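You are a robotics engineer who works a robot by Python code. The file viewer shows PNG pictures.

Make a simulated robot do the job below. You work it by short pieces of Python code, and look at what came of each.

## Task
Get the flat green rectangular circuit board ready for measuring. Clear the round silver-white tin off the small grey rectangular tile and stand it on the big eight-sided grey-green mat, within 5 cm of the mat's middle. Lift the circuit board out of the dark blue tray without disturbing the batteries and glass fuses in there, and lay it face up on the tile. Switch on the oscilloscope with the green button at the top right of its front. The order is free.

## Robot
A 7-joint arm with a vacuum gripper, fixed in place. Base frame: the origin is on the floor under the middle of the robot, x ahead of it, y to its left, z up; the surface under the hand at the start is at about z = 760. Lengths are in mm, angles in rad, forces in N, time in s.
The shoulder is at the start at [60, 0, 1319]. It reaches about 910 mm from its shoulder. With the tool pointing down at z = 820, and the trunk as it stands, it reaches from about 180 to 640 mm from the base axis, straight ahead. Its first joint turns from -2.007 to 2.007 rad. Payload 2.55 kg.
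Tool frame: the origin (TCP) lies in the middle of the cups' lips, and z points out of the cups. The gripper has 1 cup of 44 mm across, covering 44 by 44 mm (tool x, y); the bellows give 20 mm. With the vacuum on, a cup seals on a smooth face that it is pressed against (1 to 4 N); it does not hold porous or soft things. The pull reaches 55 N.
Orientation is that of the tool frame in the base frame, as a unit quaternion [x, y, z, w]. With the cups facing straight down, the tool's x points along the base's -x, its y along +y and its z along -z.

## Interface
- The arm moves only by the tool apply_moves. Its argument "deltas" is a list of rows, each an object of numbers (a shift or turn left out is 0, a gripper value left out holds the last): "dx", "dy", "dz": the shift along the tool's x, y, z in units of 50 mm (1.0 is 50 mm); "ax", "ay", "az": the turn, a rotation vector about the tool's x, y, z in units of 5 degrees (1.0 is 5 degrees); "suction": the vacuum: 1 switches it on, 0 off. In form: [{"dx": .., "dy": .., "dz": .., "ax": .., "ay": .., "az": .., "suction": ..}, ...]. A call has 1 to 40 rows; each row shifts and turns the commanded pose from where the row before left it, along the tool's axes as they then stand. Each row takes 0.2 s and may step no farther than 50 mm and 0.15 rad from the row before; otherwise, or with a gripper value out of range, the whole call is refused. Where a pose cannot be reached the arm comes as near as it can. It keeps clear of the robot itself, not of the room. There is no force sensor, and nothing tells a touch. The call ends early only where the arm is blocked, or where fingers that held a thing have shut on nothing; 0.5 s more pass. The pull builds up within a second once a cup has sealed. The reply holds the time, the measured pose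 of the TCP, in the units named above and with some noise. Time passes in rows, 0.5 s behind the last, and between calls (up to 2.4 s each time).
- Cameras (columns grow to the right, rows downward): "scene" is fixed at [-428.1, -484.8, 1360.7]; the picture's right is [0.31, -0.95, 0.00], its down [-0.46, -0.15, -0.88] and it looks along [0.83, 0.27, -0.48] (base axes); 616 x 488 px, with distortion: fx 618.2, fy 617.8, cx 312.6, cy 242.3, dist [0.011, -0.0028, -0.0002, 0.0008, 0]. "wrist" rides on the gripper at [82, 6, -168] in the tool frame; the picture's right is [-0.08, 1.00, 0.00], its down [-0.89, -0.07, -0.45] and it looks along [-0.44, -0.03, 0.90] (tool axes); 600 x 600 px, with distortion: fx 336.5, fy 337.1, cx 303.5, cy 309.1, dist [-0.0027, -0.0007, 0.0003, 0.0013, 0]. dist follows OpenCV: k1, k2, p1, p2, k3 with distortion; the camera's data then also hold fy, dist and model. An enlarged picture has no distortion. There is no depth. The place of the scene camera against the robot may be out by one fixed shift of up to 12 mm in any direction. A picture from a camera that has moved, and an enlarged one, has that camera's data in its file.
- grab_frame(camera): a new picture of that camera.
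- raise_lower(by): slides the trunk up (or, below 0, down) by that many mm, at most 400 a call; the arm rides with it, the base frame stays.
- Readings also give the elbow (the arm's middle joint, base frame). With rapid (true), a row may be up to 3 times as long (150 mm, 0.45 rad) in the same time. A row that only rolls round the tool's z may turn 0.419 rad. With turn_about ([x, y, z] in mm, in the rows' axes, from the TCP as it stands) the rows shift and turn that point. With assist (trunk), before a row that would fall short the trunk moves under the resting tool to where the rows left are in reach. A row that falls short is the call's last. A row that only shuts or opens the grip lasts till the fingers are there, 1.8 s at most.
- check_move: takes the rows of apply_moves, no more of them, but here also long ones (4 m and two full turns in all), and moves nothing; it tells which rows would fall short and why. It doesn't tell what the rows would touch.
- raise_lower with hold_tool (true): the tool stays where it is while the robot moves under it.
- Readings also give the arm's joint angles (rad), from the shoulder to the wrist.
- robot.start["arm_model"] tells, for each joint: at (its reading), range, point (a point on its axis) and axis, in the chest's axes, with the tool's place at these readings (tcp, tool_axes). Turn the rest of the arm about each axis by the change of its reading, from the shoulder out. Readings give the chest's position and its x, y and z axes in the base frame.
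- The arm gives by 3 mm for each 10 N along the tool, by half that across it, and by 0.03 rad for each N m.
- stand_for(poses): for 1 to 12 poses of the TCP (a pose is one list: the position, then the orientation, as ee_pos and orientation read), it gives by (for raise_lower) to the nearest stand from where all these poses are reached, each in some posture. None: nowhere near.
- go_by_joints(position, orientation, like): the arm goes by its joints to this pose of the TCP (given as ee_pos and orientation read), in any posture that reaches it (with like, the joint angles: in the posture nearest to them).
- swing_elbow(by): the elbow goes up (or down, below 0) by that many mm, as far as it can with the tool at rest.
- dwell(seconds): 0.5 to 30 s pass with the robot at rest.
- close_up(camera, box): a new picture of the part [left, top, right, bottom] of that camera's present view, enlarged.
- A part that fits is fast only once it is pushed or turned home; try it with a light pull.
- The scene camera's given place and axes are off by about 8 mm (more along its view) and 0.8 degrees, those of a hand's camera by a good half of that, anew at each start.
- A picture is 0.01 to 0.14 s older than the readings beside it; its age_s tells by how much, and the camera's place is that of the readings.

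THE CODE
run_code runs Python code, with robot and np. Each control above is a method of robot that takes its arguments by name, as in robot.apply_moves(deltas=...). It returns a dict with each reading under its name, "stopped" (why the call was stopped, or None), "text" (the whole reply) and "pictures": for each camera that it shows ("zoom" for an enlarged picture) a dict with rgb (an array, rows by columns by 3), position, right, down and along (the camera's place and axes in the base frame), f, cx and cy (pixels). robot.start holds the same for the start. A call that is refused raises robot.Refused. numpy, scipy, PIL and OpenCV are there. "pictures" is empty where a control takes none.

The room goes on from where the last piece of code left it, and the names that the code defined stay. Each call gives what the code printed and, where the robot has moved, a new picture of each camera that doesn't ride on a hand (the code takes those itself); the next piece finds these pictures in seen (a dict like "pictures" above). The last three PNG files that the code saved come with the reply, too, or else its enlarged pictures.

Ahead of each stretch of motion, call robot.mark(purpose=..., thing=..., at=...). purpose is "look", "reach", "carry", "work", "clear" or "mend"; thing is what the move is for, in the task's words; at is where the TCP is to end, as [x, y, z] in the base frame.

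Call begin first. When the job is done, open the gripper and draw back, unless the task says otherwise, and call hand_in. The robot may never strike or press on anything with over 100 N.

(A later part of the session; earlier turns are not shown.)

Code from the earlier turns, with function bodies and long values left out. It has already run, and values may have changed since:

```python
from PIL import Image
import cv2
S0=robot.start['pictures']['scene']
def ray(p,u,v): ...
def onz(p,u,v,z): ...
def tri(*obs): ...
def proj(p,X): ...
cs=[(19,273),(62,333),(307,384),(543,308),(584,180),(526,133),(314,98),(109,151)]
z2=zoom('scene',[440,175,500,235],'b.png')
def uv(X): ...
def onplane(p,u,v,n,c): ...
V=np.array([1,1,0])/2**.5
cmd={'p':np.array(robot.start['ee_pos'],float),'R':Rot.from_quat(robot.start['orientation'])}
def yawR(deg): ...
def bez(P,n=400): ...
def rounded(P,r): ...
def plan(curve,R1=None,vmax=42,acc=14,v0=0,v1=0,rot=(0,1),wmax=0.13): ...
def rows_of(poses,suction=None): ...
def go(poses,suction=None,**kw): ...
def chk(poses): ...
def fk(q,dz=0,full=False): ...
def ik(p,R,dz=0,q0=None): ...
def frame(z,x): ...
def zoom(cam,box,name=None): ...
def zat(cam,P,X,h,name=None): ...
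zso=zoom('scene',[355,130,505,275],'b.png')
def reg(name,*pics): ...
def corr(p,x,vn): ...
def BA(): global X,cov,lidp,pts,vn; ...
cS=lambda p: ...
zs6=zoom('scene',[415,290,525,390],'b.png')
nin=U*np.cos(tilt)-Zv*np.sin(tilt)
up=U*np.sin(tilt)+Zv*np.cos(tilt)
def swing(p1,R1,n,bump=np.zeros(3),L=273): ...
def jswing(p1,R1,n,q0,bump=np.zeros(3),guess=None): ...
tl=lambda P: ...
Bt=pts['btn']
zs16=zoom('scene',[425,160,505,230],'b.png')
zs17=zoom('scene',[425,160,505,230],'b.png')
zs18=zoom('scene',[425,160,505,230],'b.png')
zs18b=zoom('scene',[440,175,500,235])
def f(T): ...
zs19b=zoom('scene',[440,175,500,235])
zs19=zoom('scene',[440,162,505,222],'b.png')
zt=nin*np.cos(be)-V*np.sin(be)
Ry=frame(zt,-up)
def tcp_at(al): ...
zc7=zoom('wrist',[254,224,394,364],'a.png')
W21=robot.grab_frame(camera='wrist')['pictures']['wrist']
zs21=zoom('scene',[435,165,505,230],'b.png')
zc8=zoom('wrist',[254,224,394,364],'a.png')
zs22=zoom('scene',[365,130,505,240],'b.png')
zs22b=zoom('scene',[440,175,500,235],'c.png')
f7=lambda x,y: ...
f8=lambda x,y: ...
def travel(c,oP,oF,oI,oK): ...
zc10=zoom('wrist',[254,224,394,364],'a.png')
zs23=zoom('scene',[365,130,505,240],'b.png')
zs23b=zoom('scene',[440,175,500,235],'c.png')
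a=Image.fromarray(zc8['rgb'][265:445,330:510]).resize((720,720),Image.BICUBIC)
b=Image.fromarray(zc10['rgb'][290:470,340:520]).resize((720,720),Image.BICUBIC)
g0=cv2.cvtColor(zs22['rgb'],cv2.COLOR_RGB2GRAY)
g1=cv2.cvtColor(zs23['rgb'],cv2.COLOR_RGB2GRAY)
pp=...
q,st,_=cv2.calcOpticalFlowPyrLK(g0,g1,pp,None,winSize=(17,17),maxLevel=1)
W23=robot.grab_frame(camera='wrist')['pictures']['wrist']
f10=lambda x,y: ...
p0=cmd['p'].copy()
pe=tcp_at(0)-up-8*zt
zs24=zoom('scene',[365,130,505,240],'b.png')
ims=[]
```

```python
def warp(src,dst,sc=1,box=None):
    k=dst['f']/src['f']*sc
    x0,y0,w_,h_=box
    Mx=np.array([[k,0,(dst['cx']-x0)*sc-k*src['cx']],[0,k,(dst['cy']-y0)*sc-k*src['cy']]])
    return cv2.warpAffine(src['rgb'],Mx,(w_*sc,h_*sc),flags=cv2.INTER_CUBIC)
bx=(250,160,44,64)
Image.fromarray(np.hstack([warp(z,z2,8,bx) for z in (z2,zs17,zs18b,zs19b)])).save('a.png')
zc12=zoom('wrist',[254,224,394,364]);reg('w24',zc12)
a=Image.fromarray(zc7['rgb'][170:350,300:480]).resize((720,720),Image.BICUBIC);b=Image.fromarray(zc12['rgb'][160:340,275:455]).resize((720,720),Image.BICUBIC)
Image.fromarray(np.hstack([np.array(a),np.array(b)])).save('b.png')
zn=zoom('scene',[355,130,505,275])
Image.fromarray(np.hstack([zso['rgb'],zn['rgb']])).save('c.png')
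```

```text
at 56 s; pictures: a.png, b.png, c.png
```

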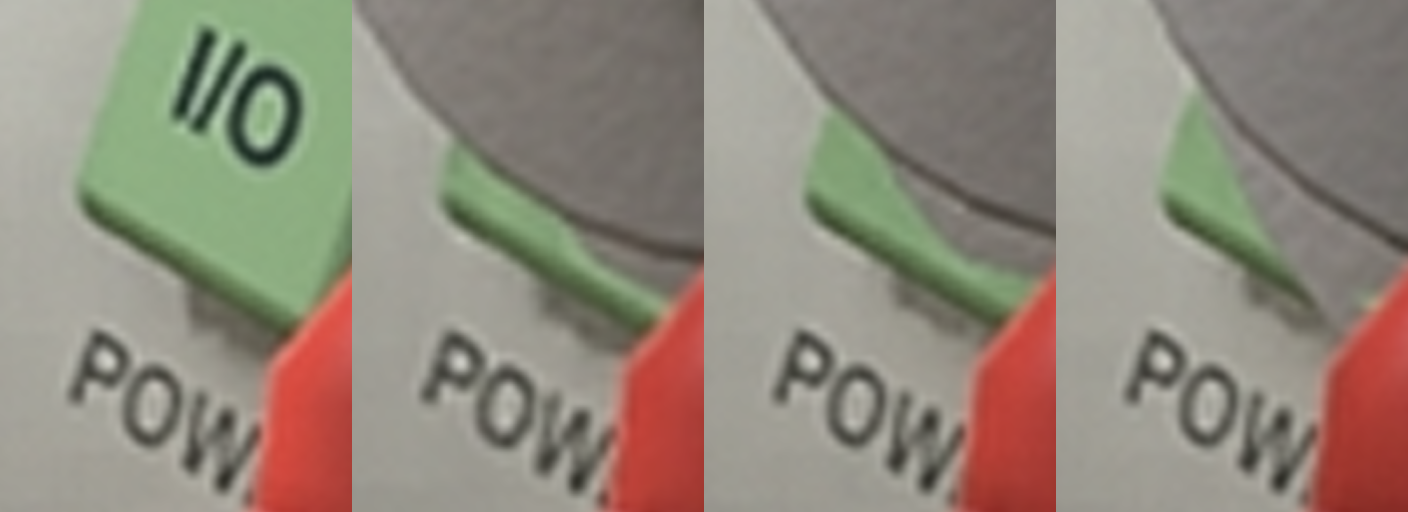

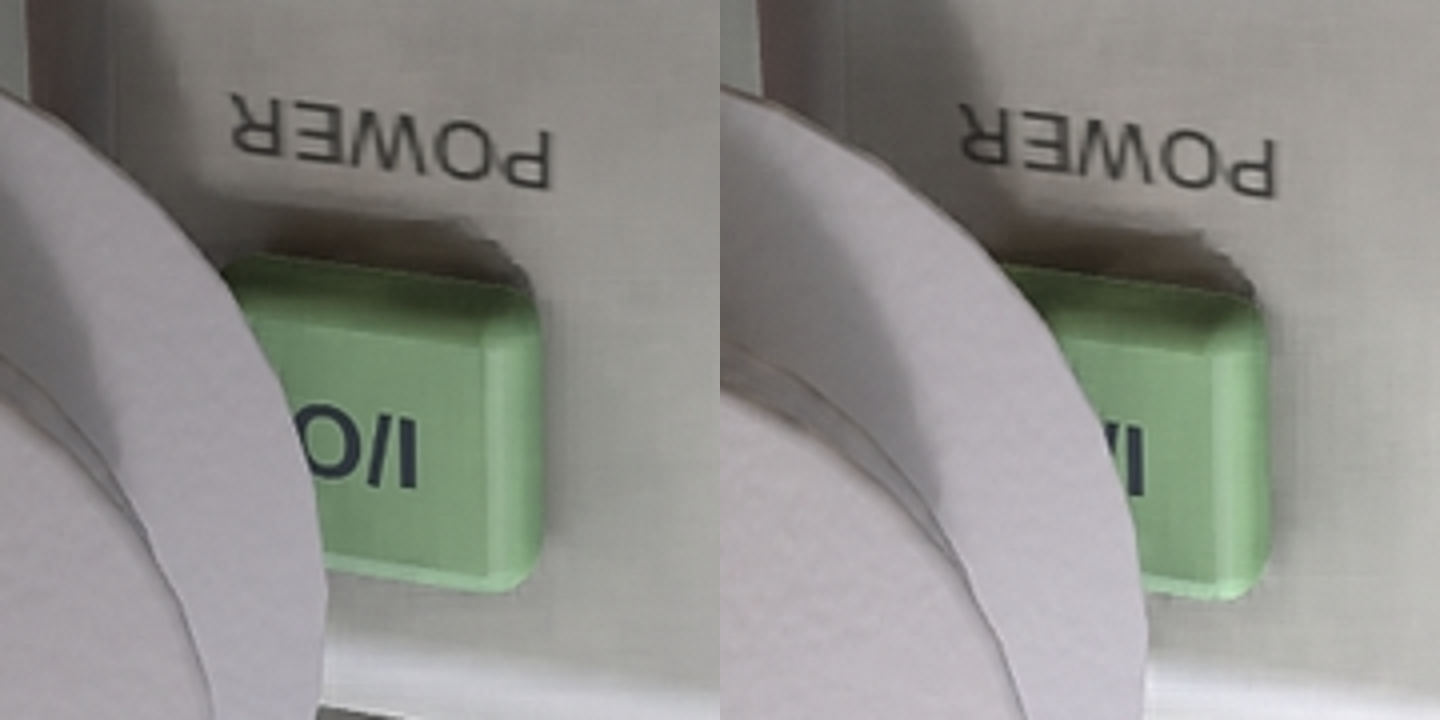

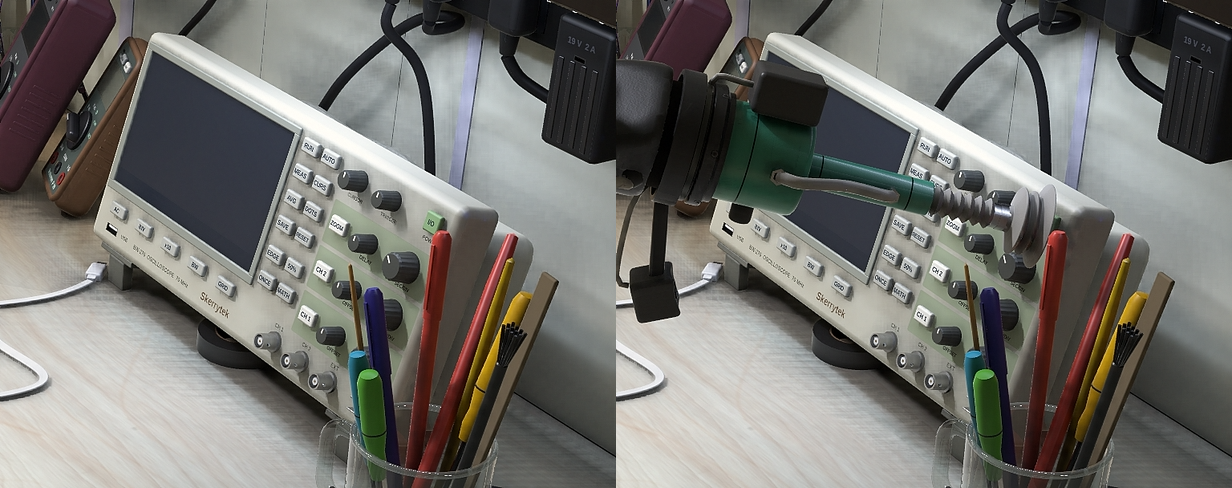

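```python
r=robot.dwell(seconds=12);z=zoom('scene',[355,130,505,275],'a.png');print(r['time'])
df=np.abs(z['rgb'].astype(int)-zso['rgb']).max(2)
Image.fromarray(np.clip(df*5,0,255).astype(np.uint8)).save('b.png')
W25=robot.grab_frame(camera='wrist')['pictures']['wrist'];Image.fromarray(np.hstack([W21['rgb'],W25['rgb']])).save('w.png')
```

```text
68.0
at 68 s; pictures: scene, a.png, b.png, w.png
```

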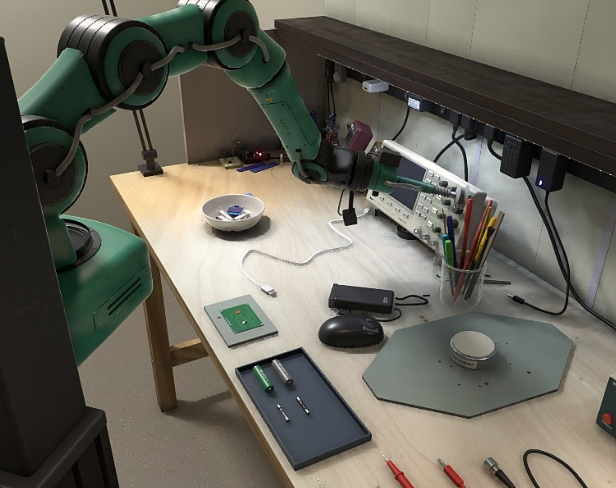

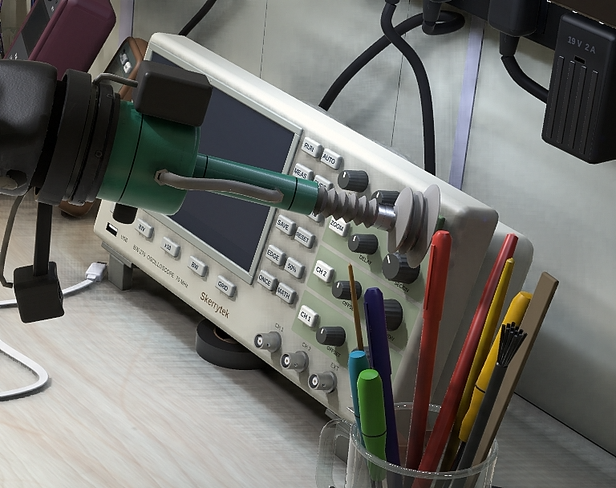

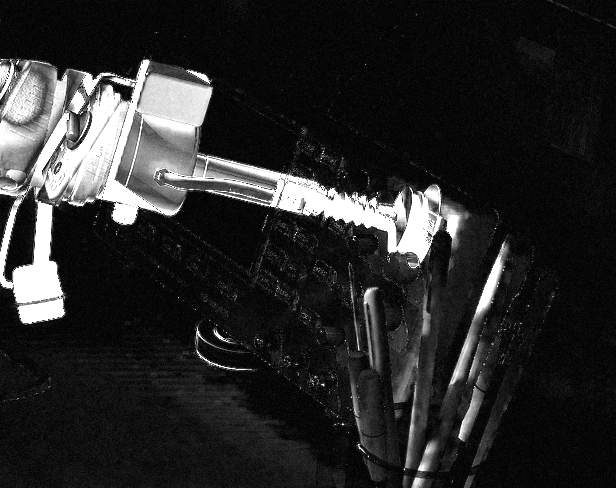

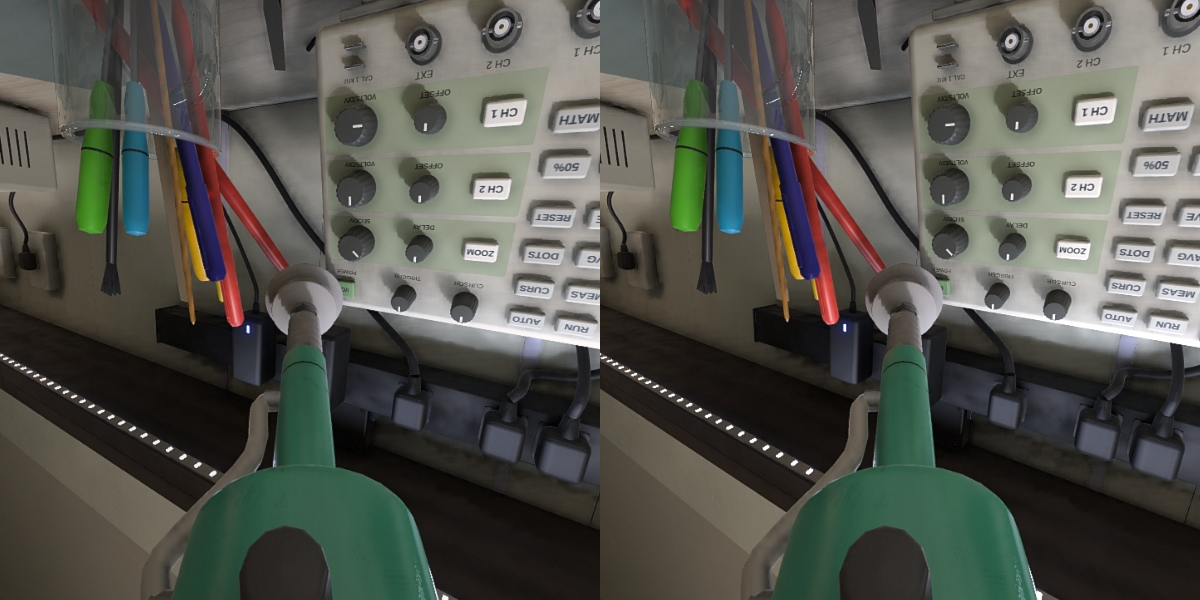

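```python
rows_=[]
for z in (zs16,zs17,zs18,zs19):
    rows_.append(warp(z,zs17,4,(130,140,260,100)))
Image.fromarray(np.vstack(rows_)).save('a.png')
rows_=[warp(z,z2,3,(0,90,330,150)) for z in (zs21,zs22b,zs23b)]
Image.fromarray(np.vstack(rows_)).save('b.png')
zoom('wrist',[315,255,371,311],'c.png');
print(4*(proj(cS(dict(zs17,view='S')),Bt-30*nin)-proj(cS(dict(zs17,view='S')),Bt-31*nin)))
```

```text
[11.6  1. ]
at 68 s; pictures: a.png, b.png, c.png
```

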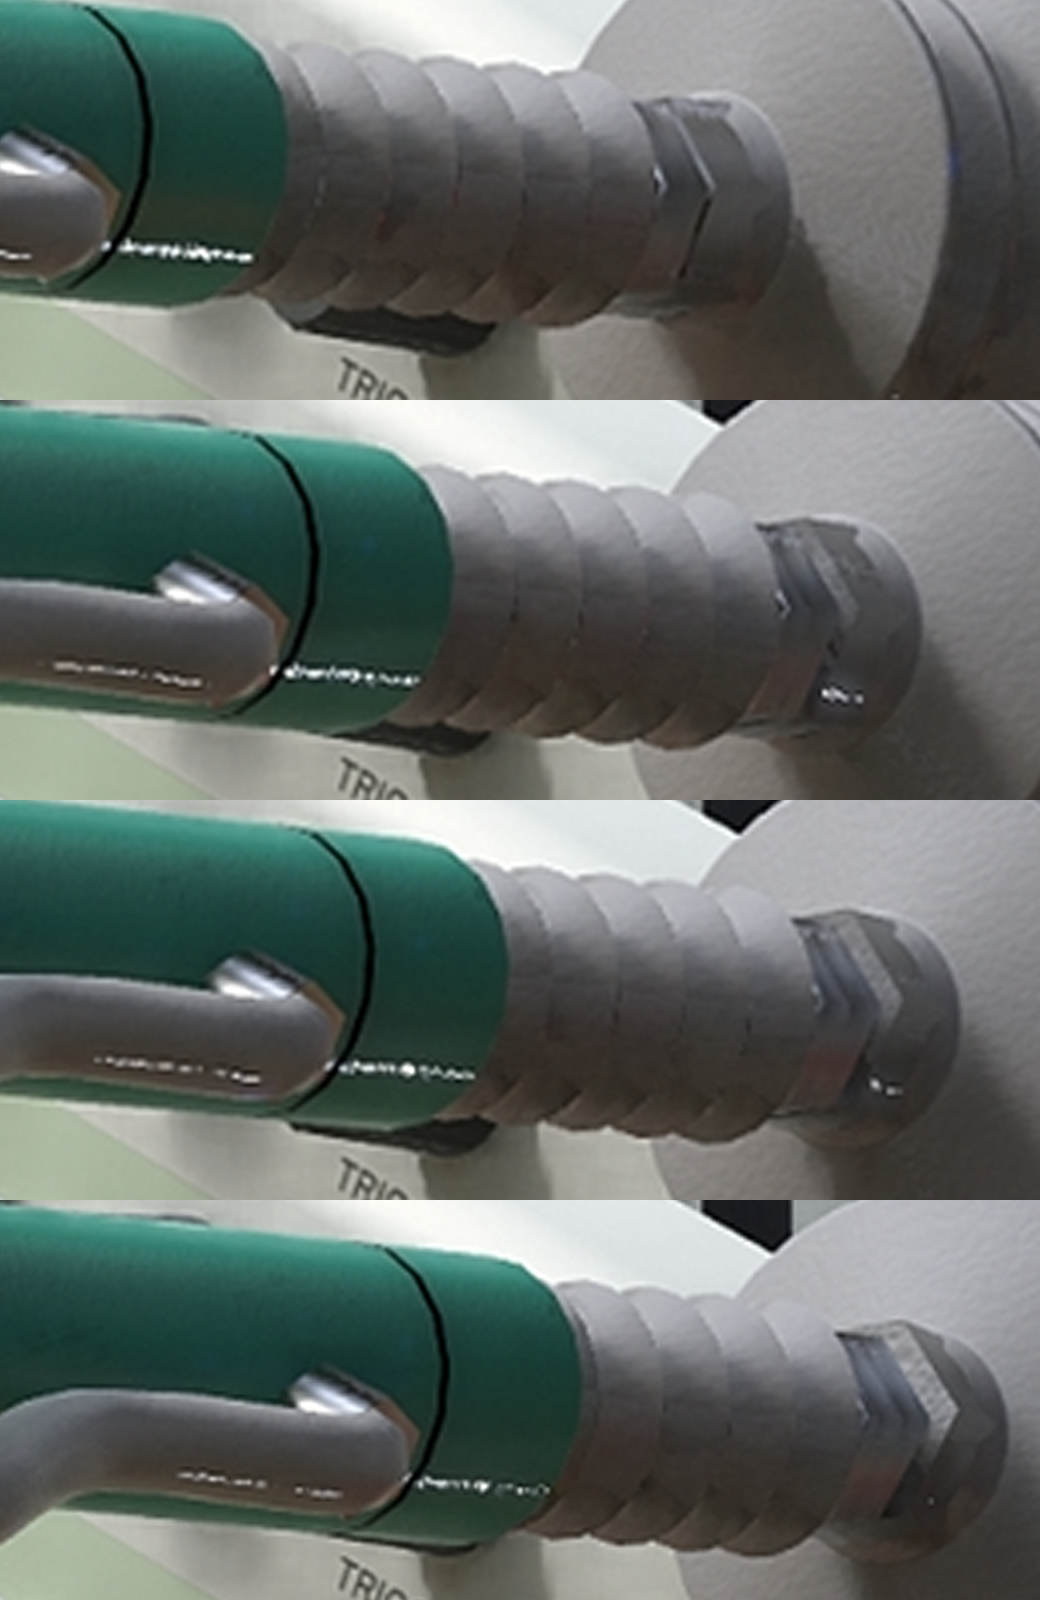

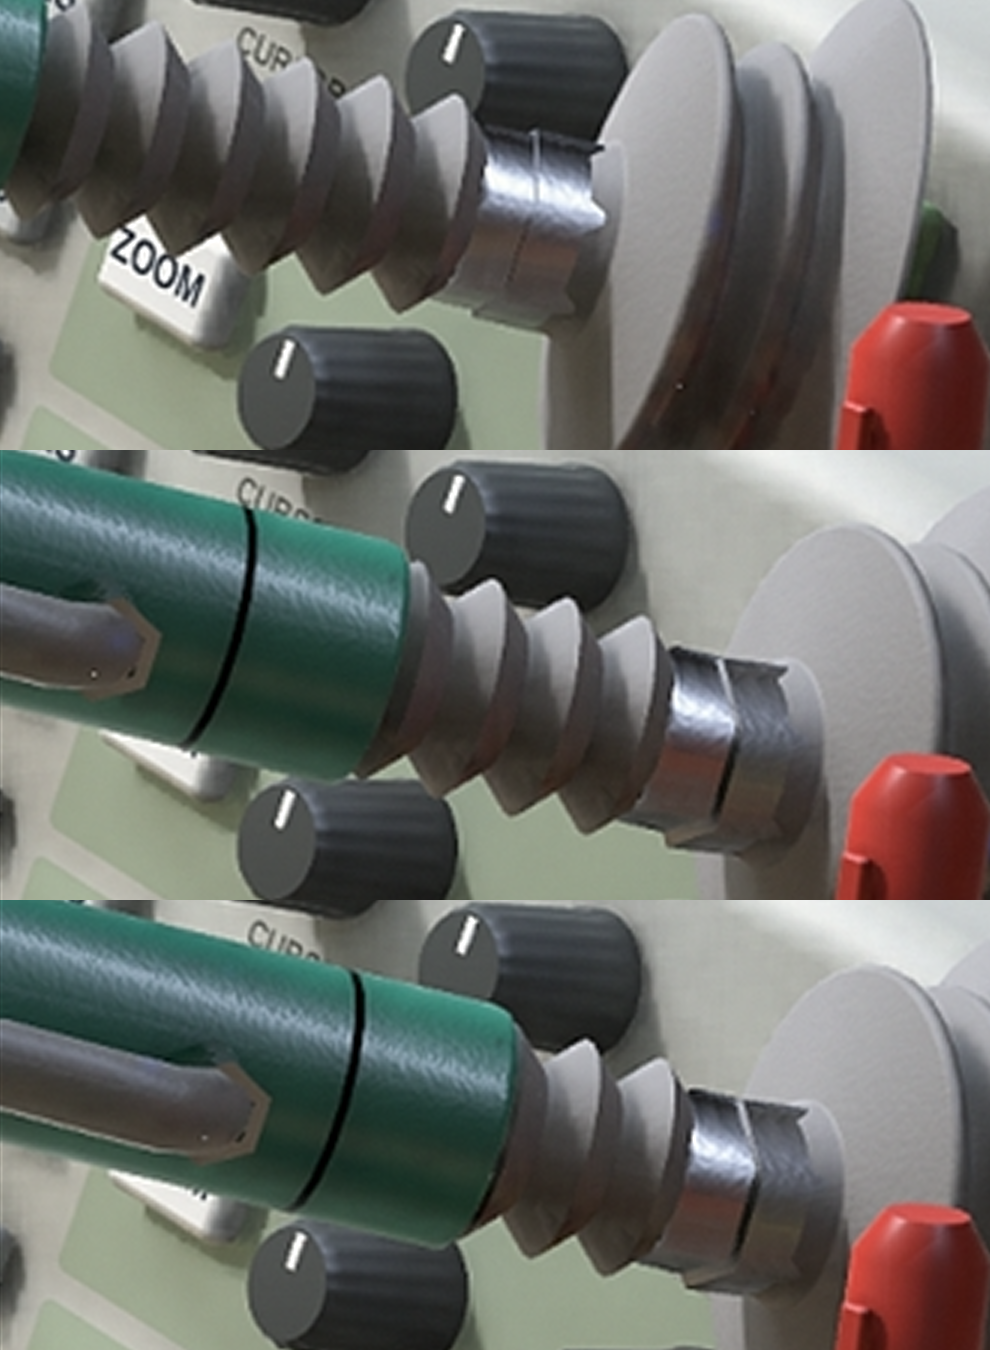

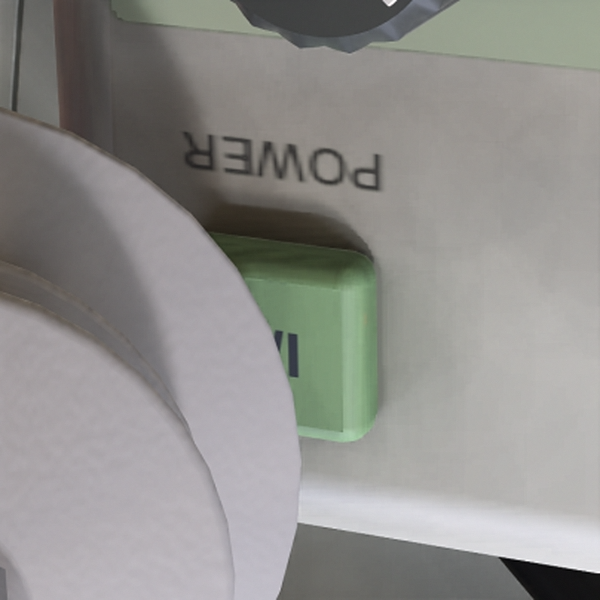

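```python
Pp=[(tcp_at(a)-1.0*up+1.0*V,Ry) for a in (0,8,14,17,17)]
robot.mark(purpose='work',thing='green button of the oscilloscope',at=[float(v) for v in tcp_at(28)])
r=go(Pp)
e=np.array(r['ee_pos'])-Bt;print('depth',e@nin,e@up,e@V)
zc13=zoom('wrist',[254,224,394,364]);reg('w26',zc13)
zs26=zoom('scene',[365,130,505,240],'b.png')
zs26b=zoom('scene',[440,175,500,235])
Image.fromarray(warp(zs26b,z2,3,(0,90,330,150))).save('c.png')
a=Image.fromarray(zc13['rgb']).resize((720,720));b=Image.fromarray(zc13['rgb'][240:420,310:490]).resize((720,720),Image.BICUBIC)
Image.fromarray(np.hstack([np.array(b),np.array(a)])).save('a.png')
```

```text
time: 69.2
ee_pos: [596.1, -456.4, 911.4]
orientation: [0.438, 0.648, -0.416, 0.464]
joint angles: [0.401, 1.061, 0.229, 1.229, 1.15, -1.019, -0.712]
elbow: [335.3, -115.0, 1209.1]
joints allow a turn about the tool's z of: [3.84, -2.269]
trunk travel left (down, up): [-675.0, 315.0]
chest position: [1.4, 0.2, 1123.0]
chest axes: [[1.0, -0.0001, -0.0009], [0.0001, 1.0, -0.0003], [0.0009, 0.0003, 1.0]]
stopped None cmd [ 596.5 -458.   910. ] pics []
depth -1.071170935951996 1.0420152952013202 -24.65538279354805
at 69 s; pictures: scene, b.png, c.png, a.png
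```

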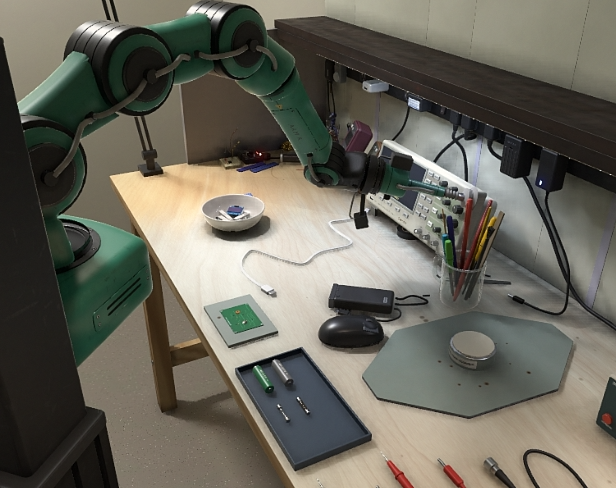

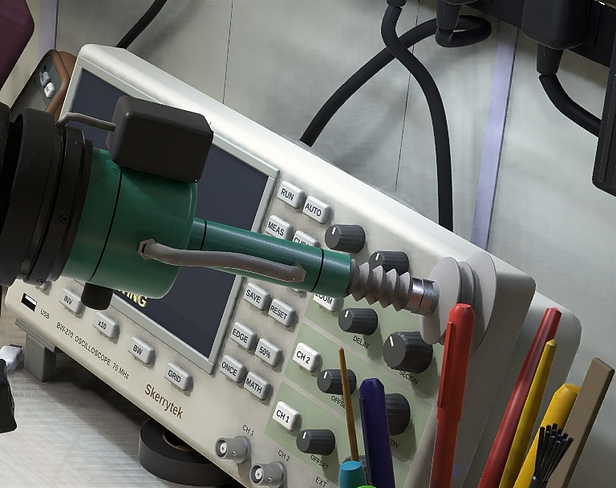

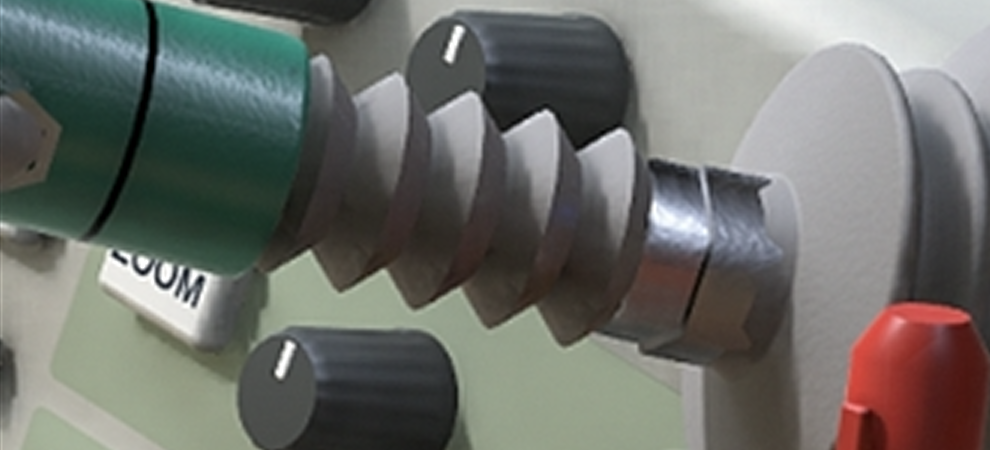

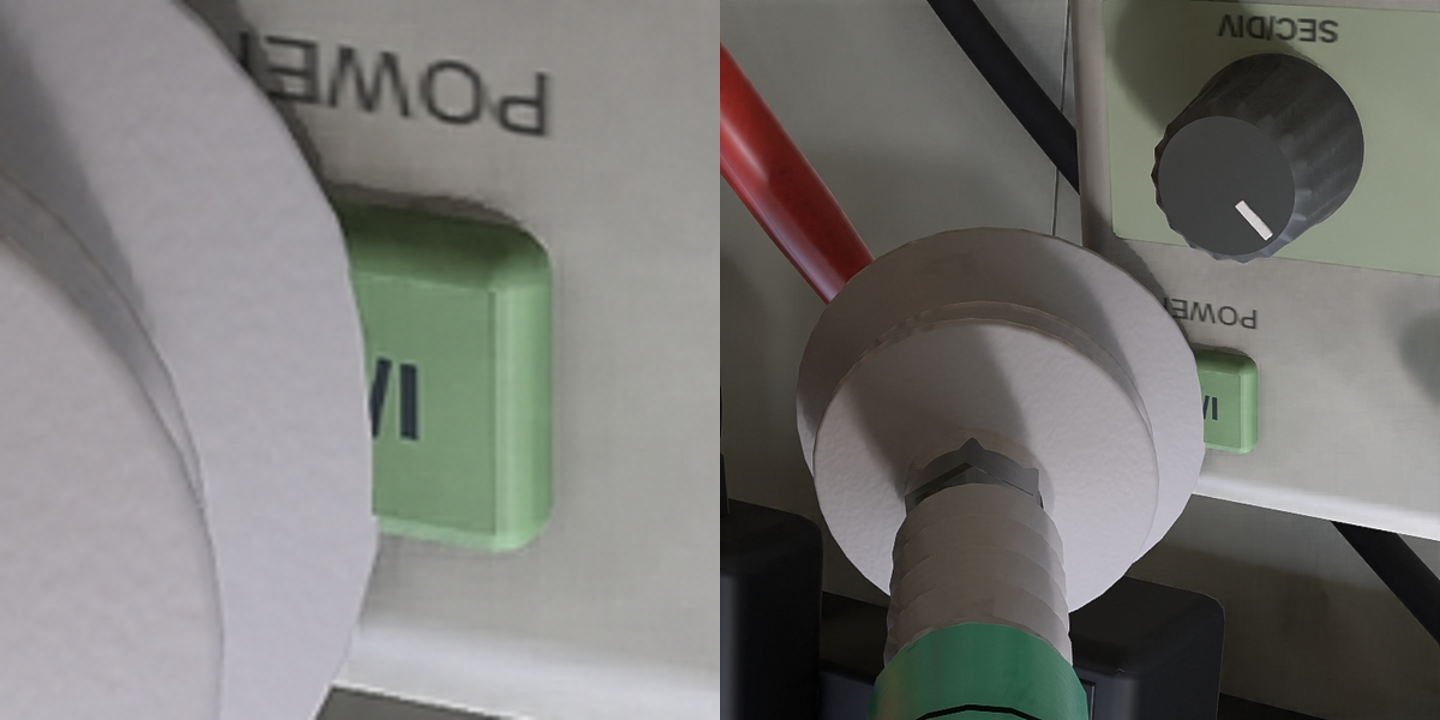

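```python
pe=cmd['p']-170*zt
P=plan([cmd['p'],pe],vmax=36,acc=10)
t=robot.check_move(deltas=rows_of(P))['text'];print(t)
if 'every row' in t:
    robot.mark(purpose='clear',thing='green button of the oscilloscope',at=[float(v) for v in pe])
    r=go(P)
zoom('scene',[355,130,505,275],'a.png');
W27=robot.grab_frame(camera='wrist')['pictures']['wrist'];Image.fromarray(W27['rgb'][::-1,::-1]).save('w.png')
```

```text
every row is in reach
time: 71.9
ee_pos: [554.9, -296.5, 949.5]
orientation: [0.438, 0.648, -0.417, 0.463]
joint angles: [0.093, 0.738, 0.353, 1.6, 1.365, -1.222, -0.588]
elbow: [319.5, -21.6, 1279.0]
joints allow a turn about the tool's z of: [3.665, -2.443]
trunk travel left (down, up): [-675.0, 315.0]
chest position: [1.8, 0.7, 1123.0]
chest axes: [[1.0, 0.0, -0.0012], [0.0, 1.0, -0.0008], [0.0012, 0.0008, 1.0]]
stopped None cmd [ 556.1 -297.4  948.5] pics []
at 72 s; pictures: scene, a.png, w.png
```

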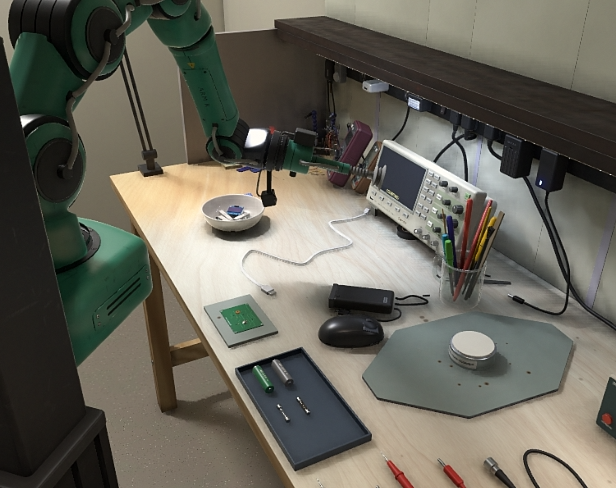

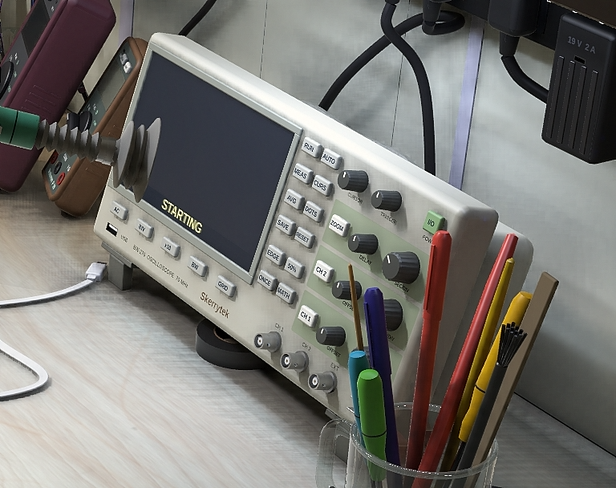

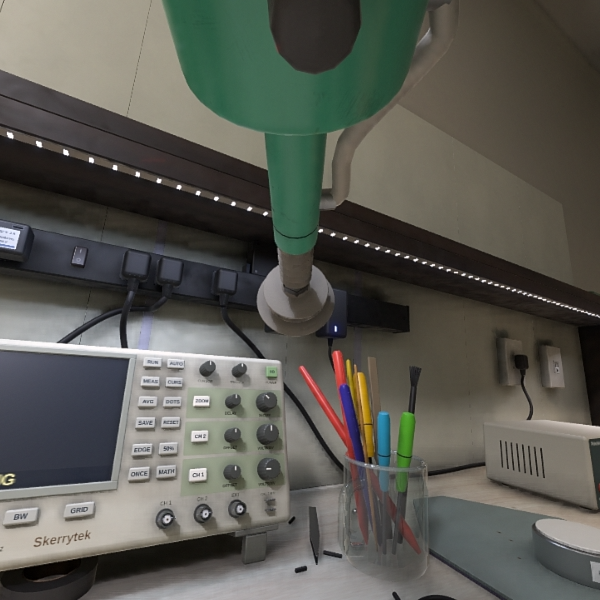

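```python
r=robot.dwell(seconds=5)
zf=zoom('scene',[355,130,505,275],'a.png')
zm=zoom('scene',[355,290,585,440]);zt_=zoom('scene',[190,270,290,360]);ztr=zoom('scene',[225,340,385,475])
Sf=robot.grab_frame(camera='scene')['pictures']['scene']
df=np.clip(np.abs(Sf['rgb'].astype(int)-S0['rgb'])*3,0,255).astype(np.uint8)
Image.fromarray(np.vstack([np.hstack([zm['rgb'],zt_['rgb']]),np.hstack([ztr['rgb'],df])])).save('b.png')
reg('S',zm)
M=np.array([onz(cS(zm),*c,765) for c in cs]);print('mat',M.mean(0),'tin',onz(cS(zs6),325,263,790))
```

```text
mat [ 345.1 -489.7  765. ] tin [ 346.7 -489.2  790. ]
at 77 s; pictures: scene, a.png, b.png
```

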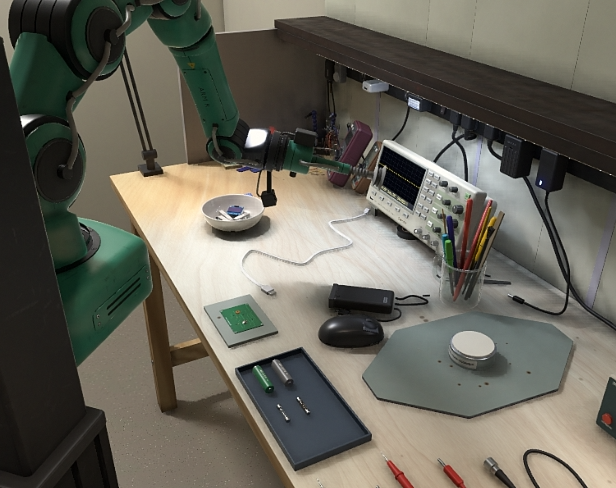

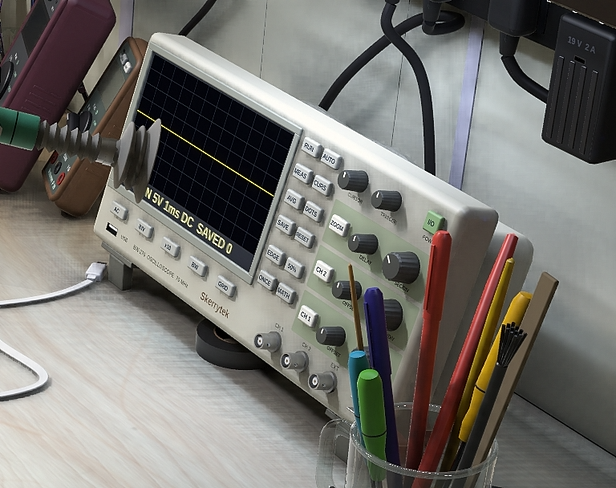

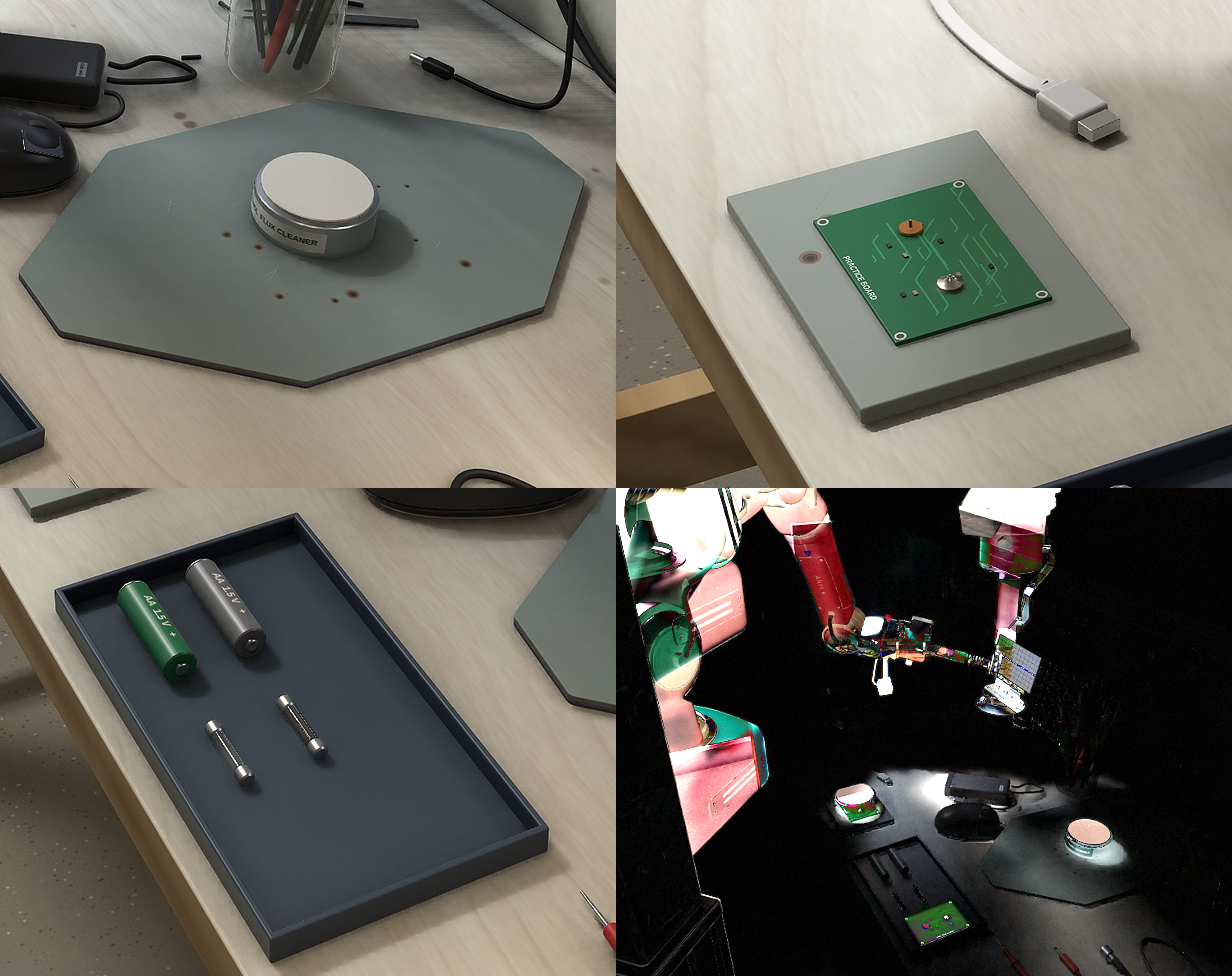

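Request:
hand_in()

```text
Handed in.
```

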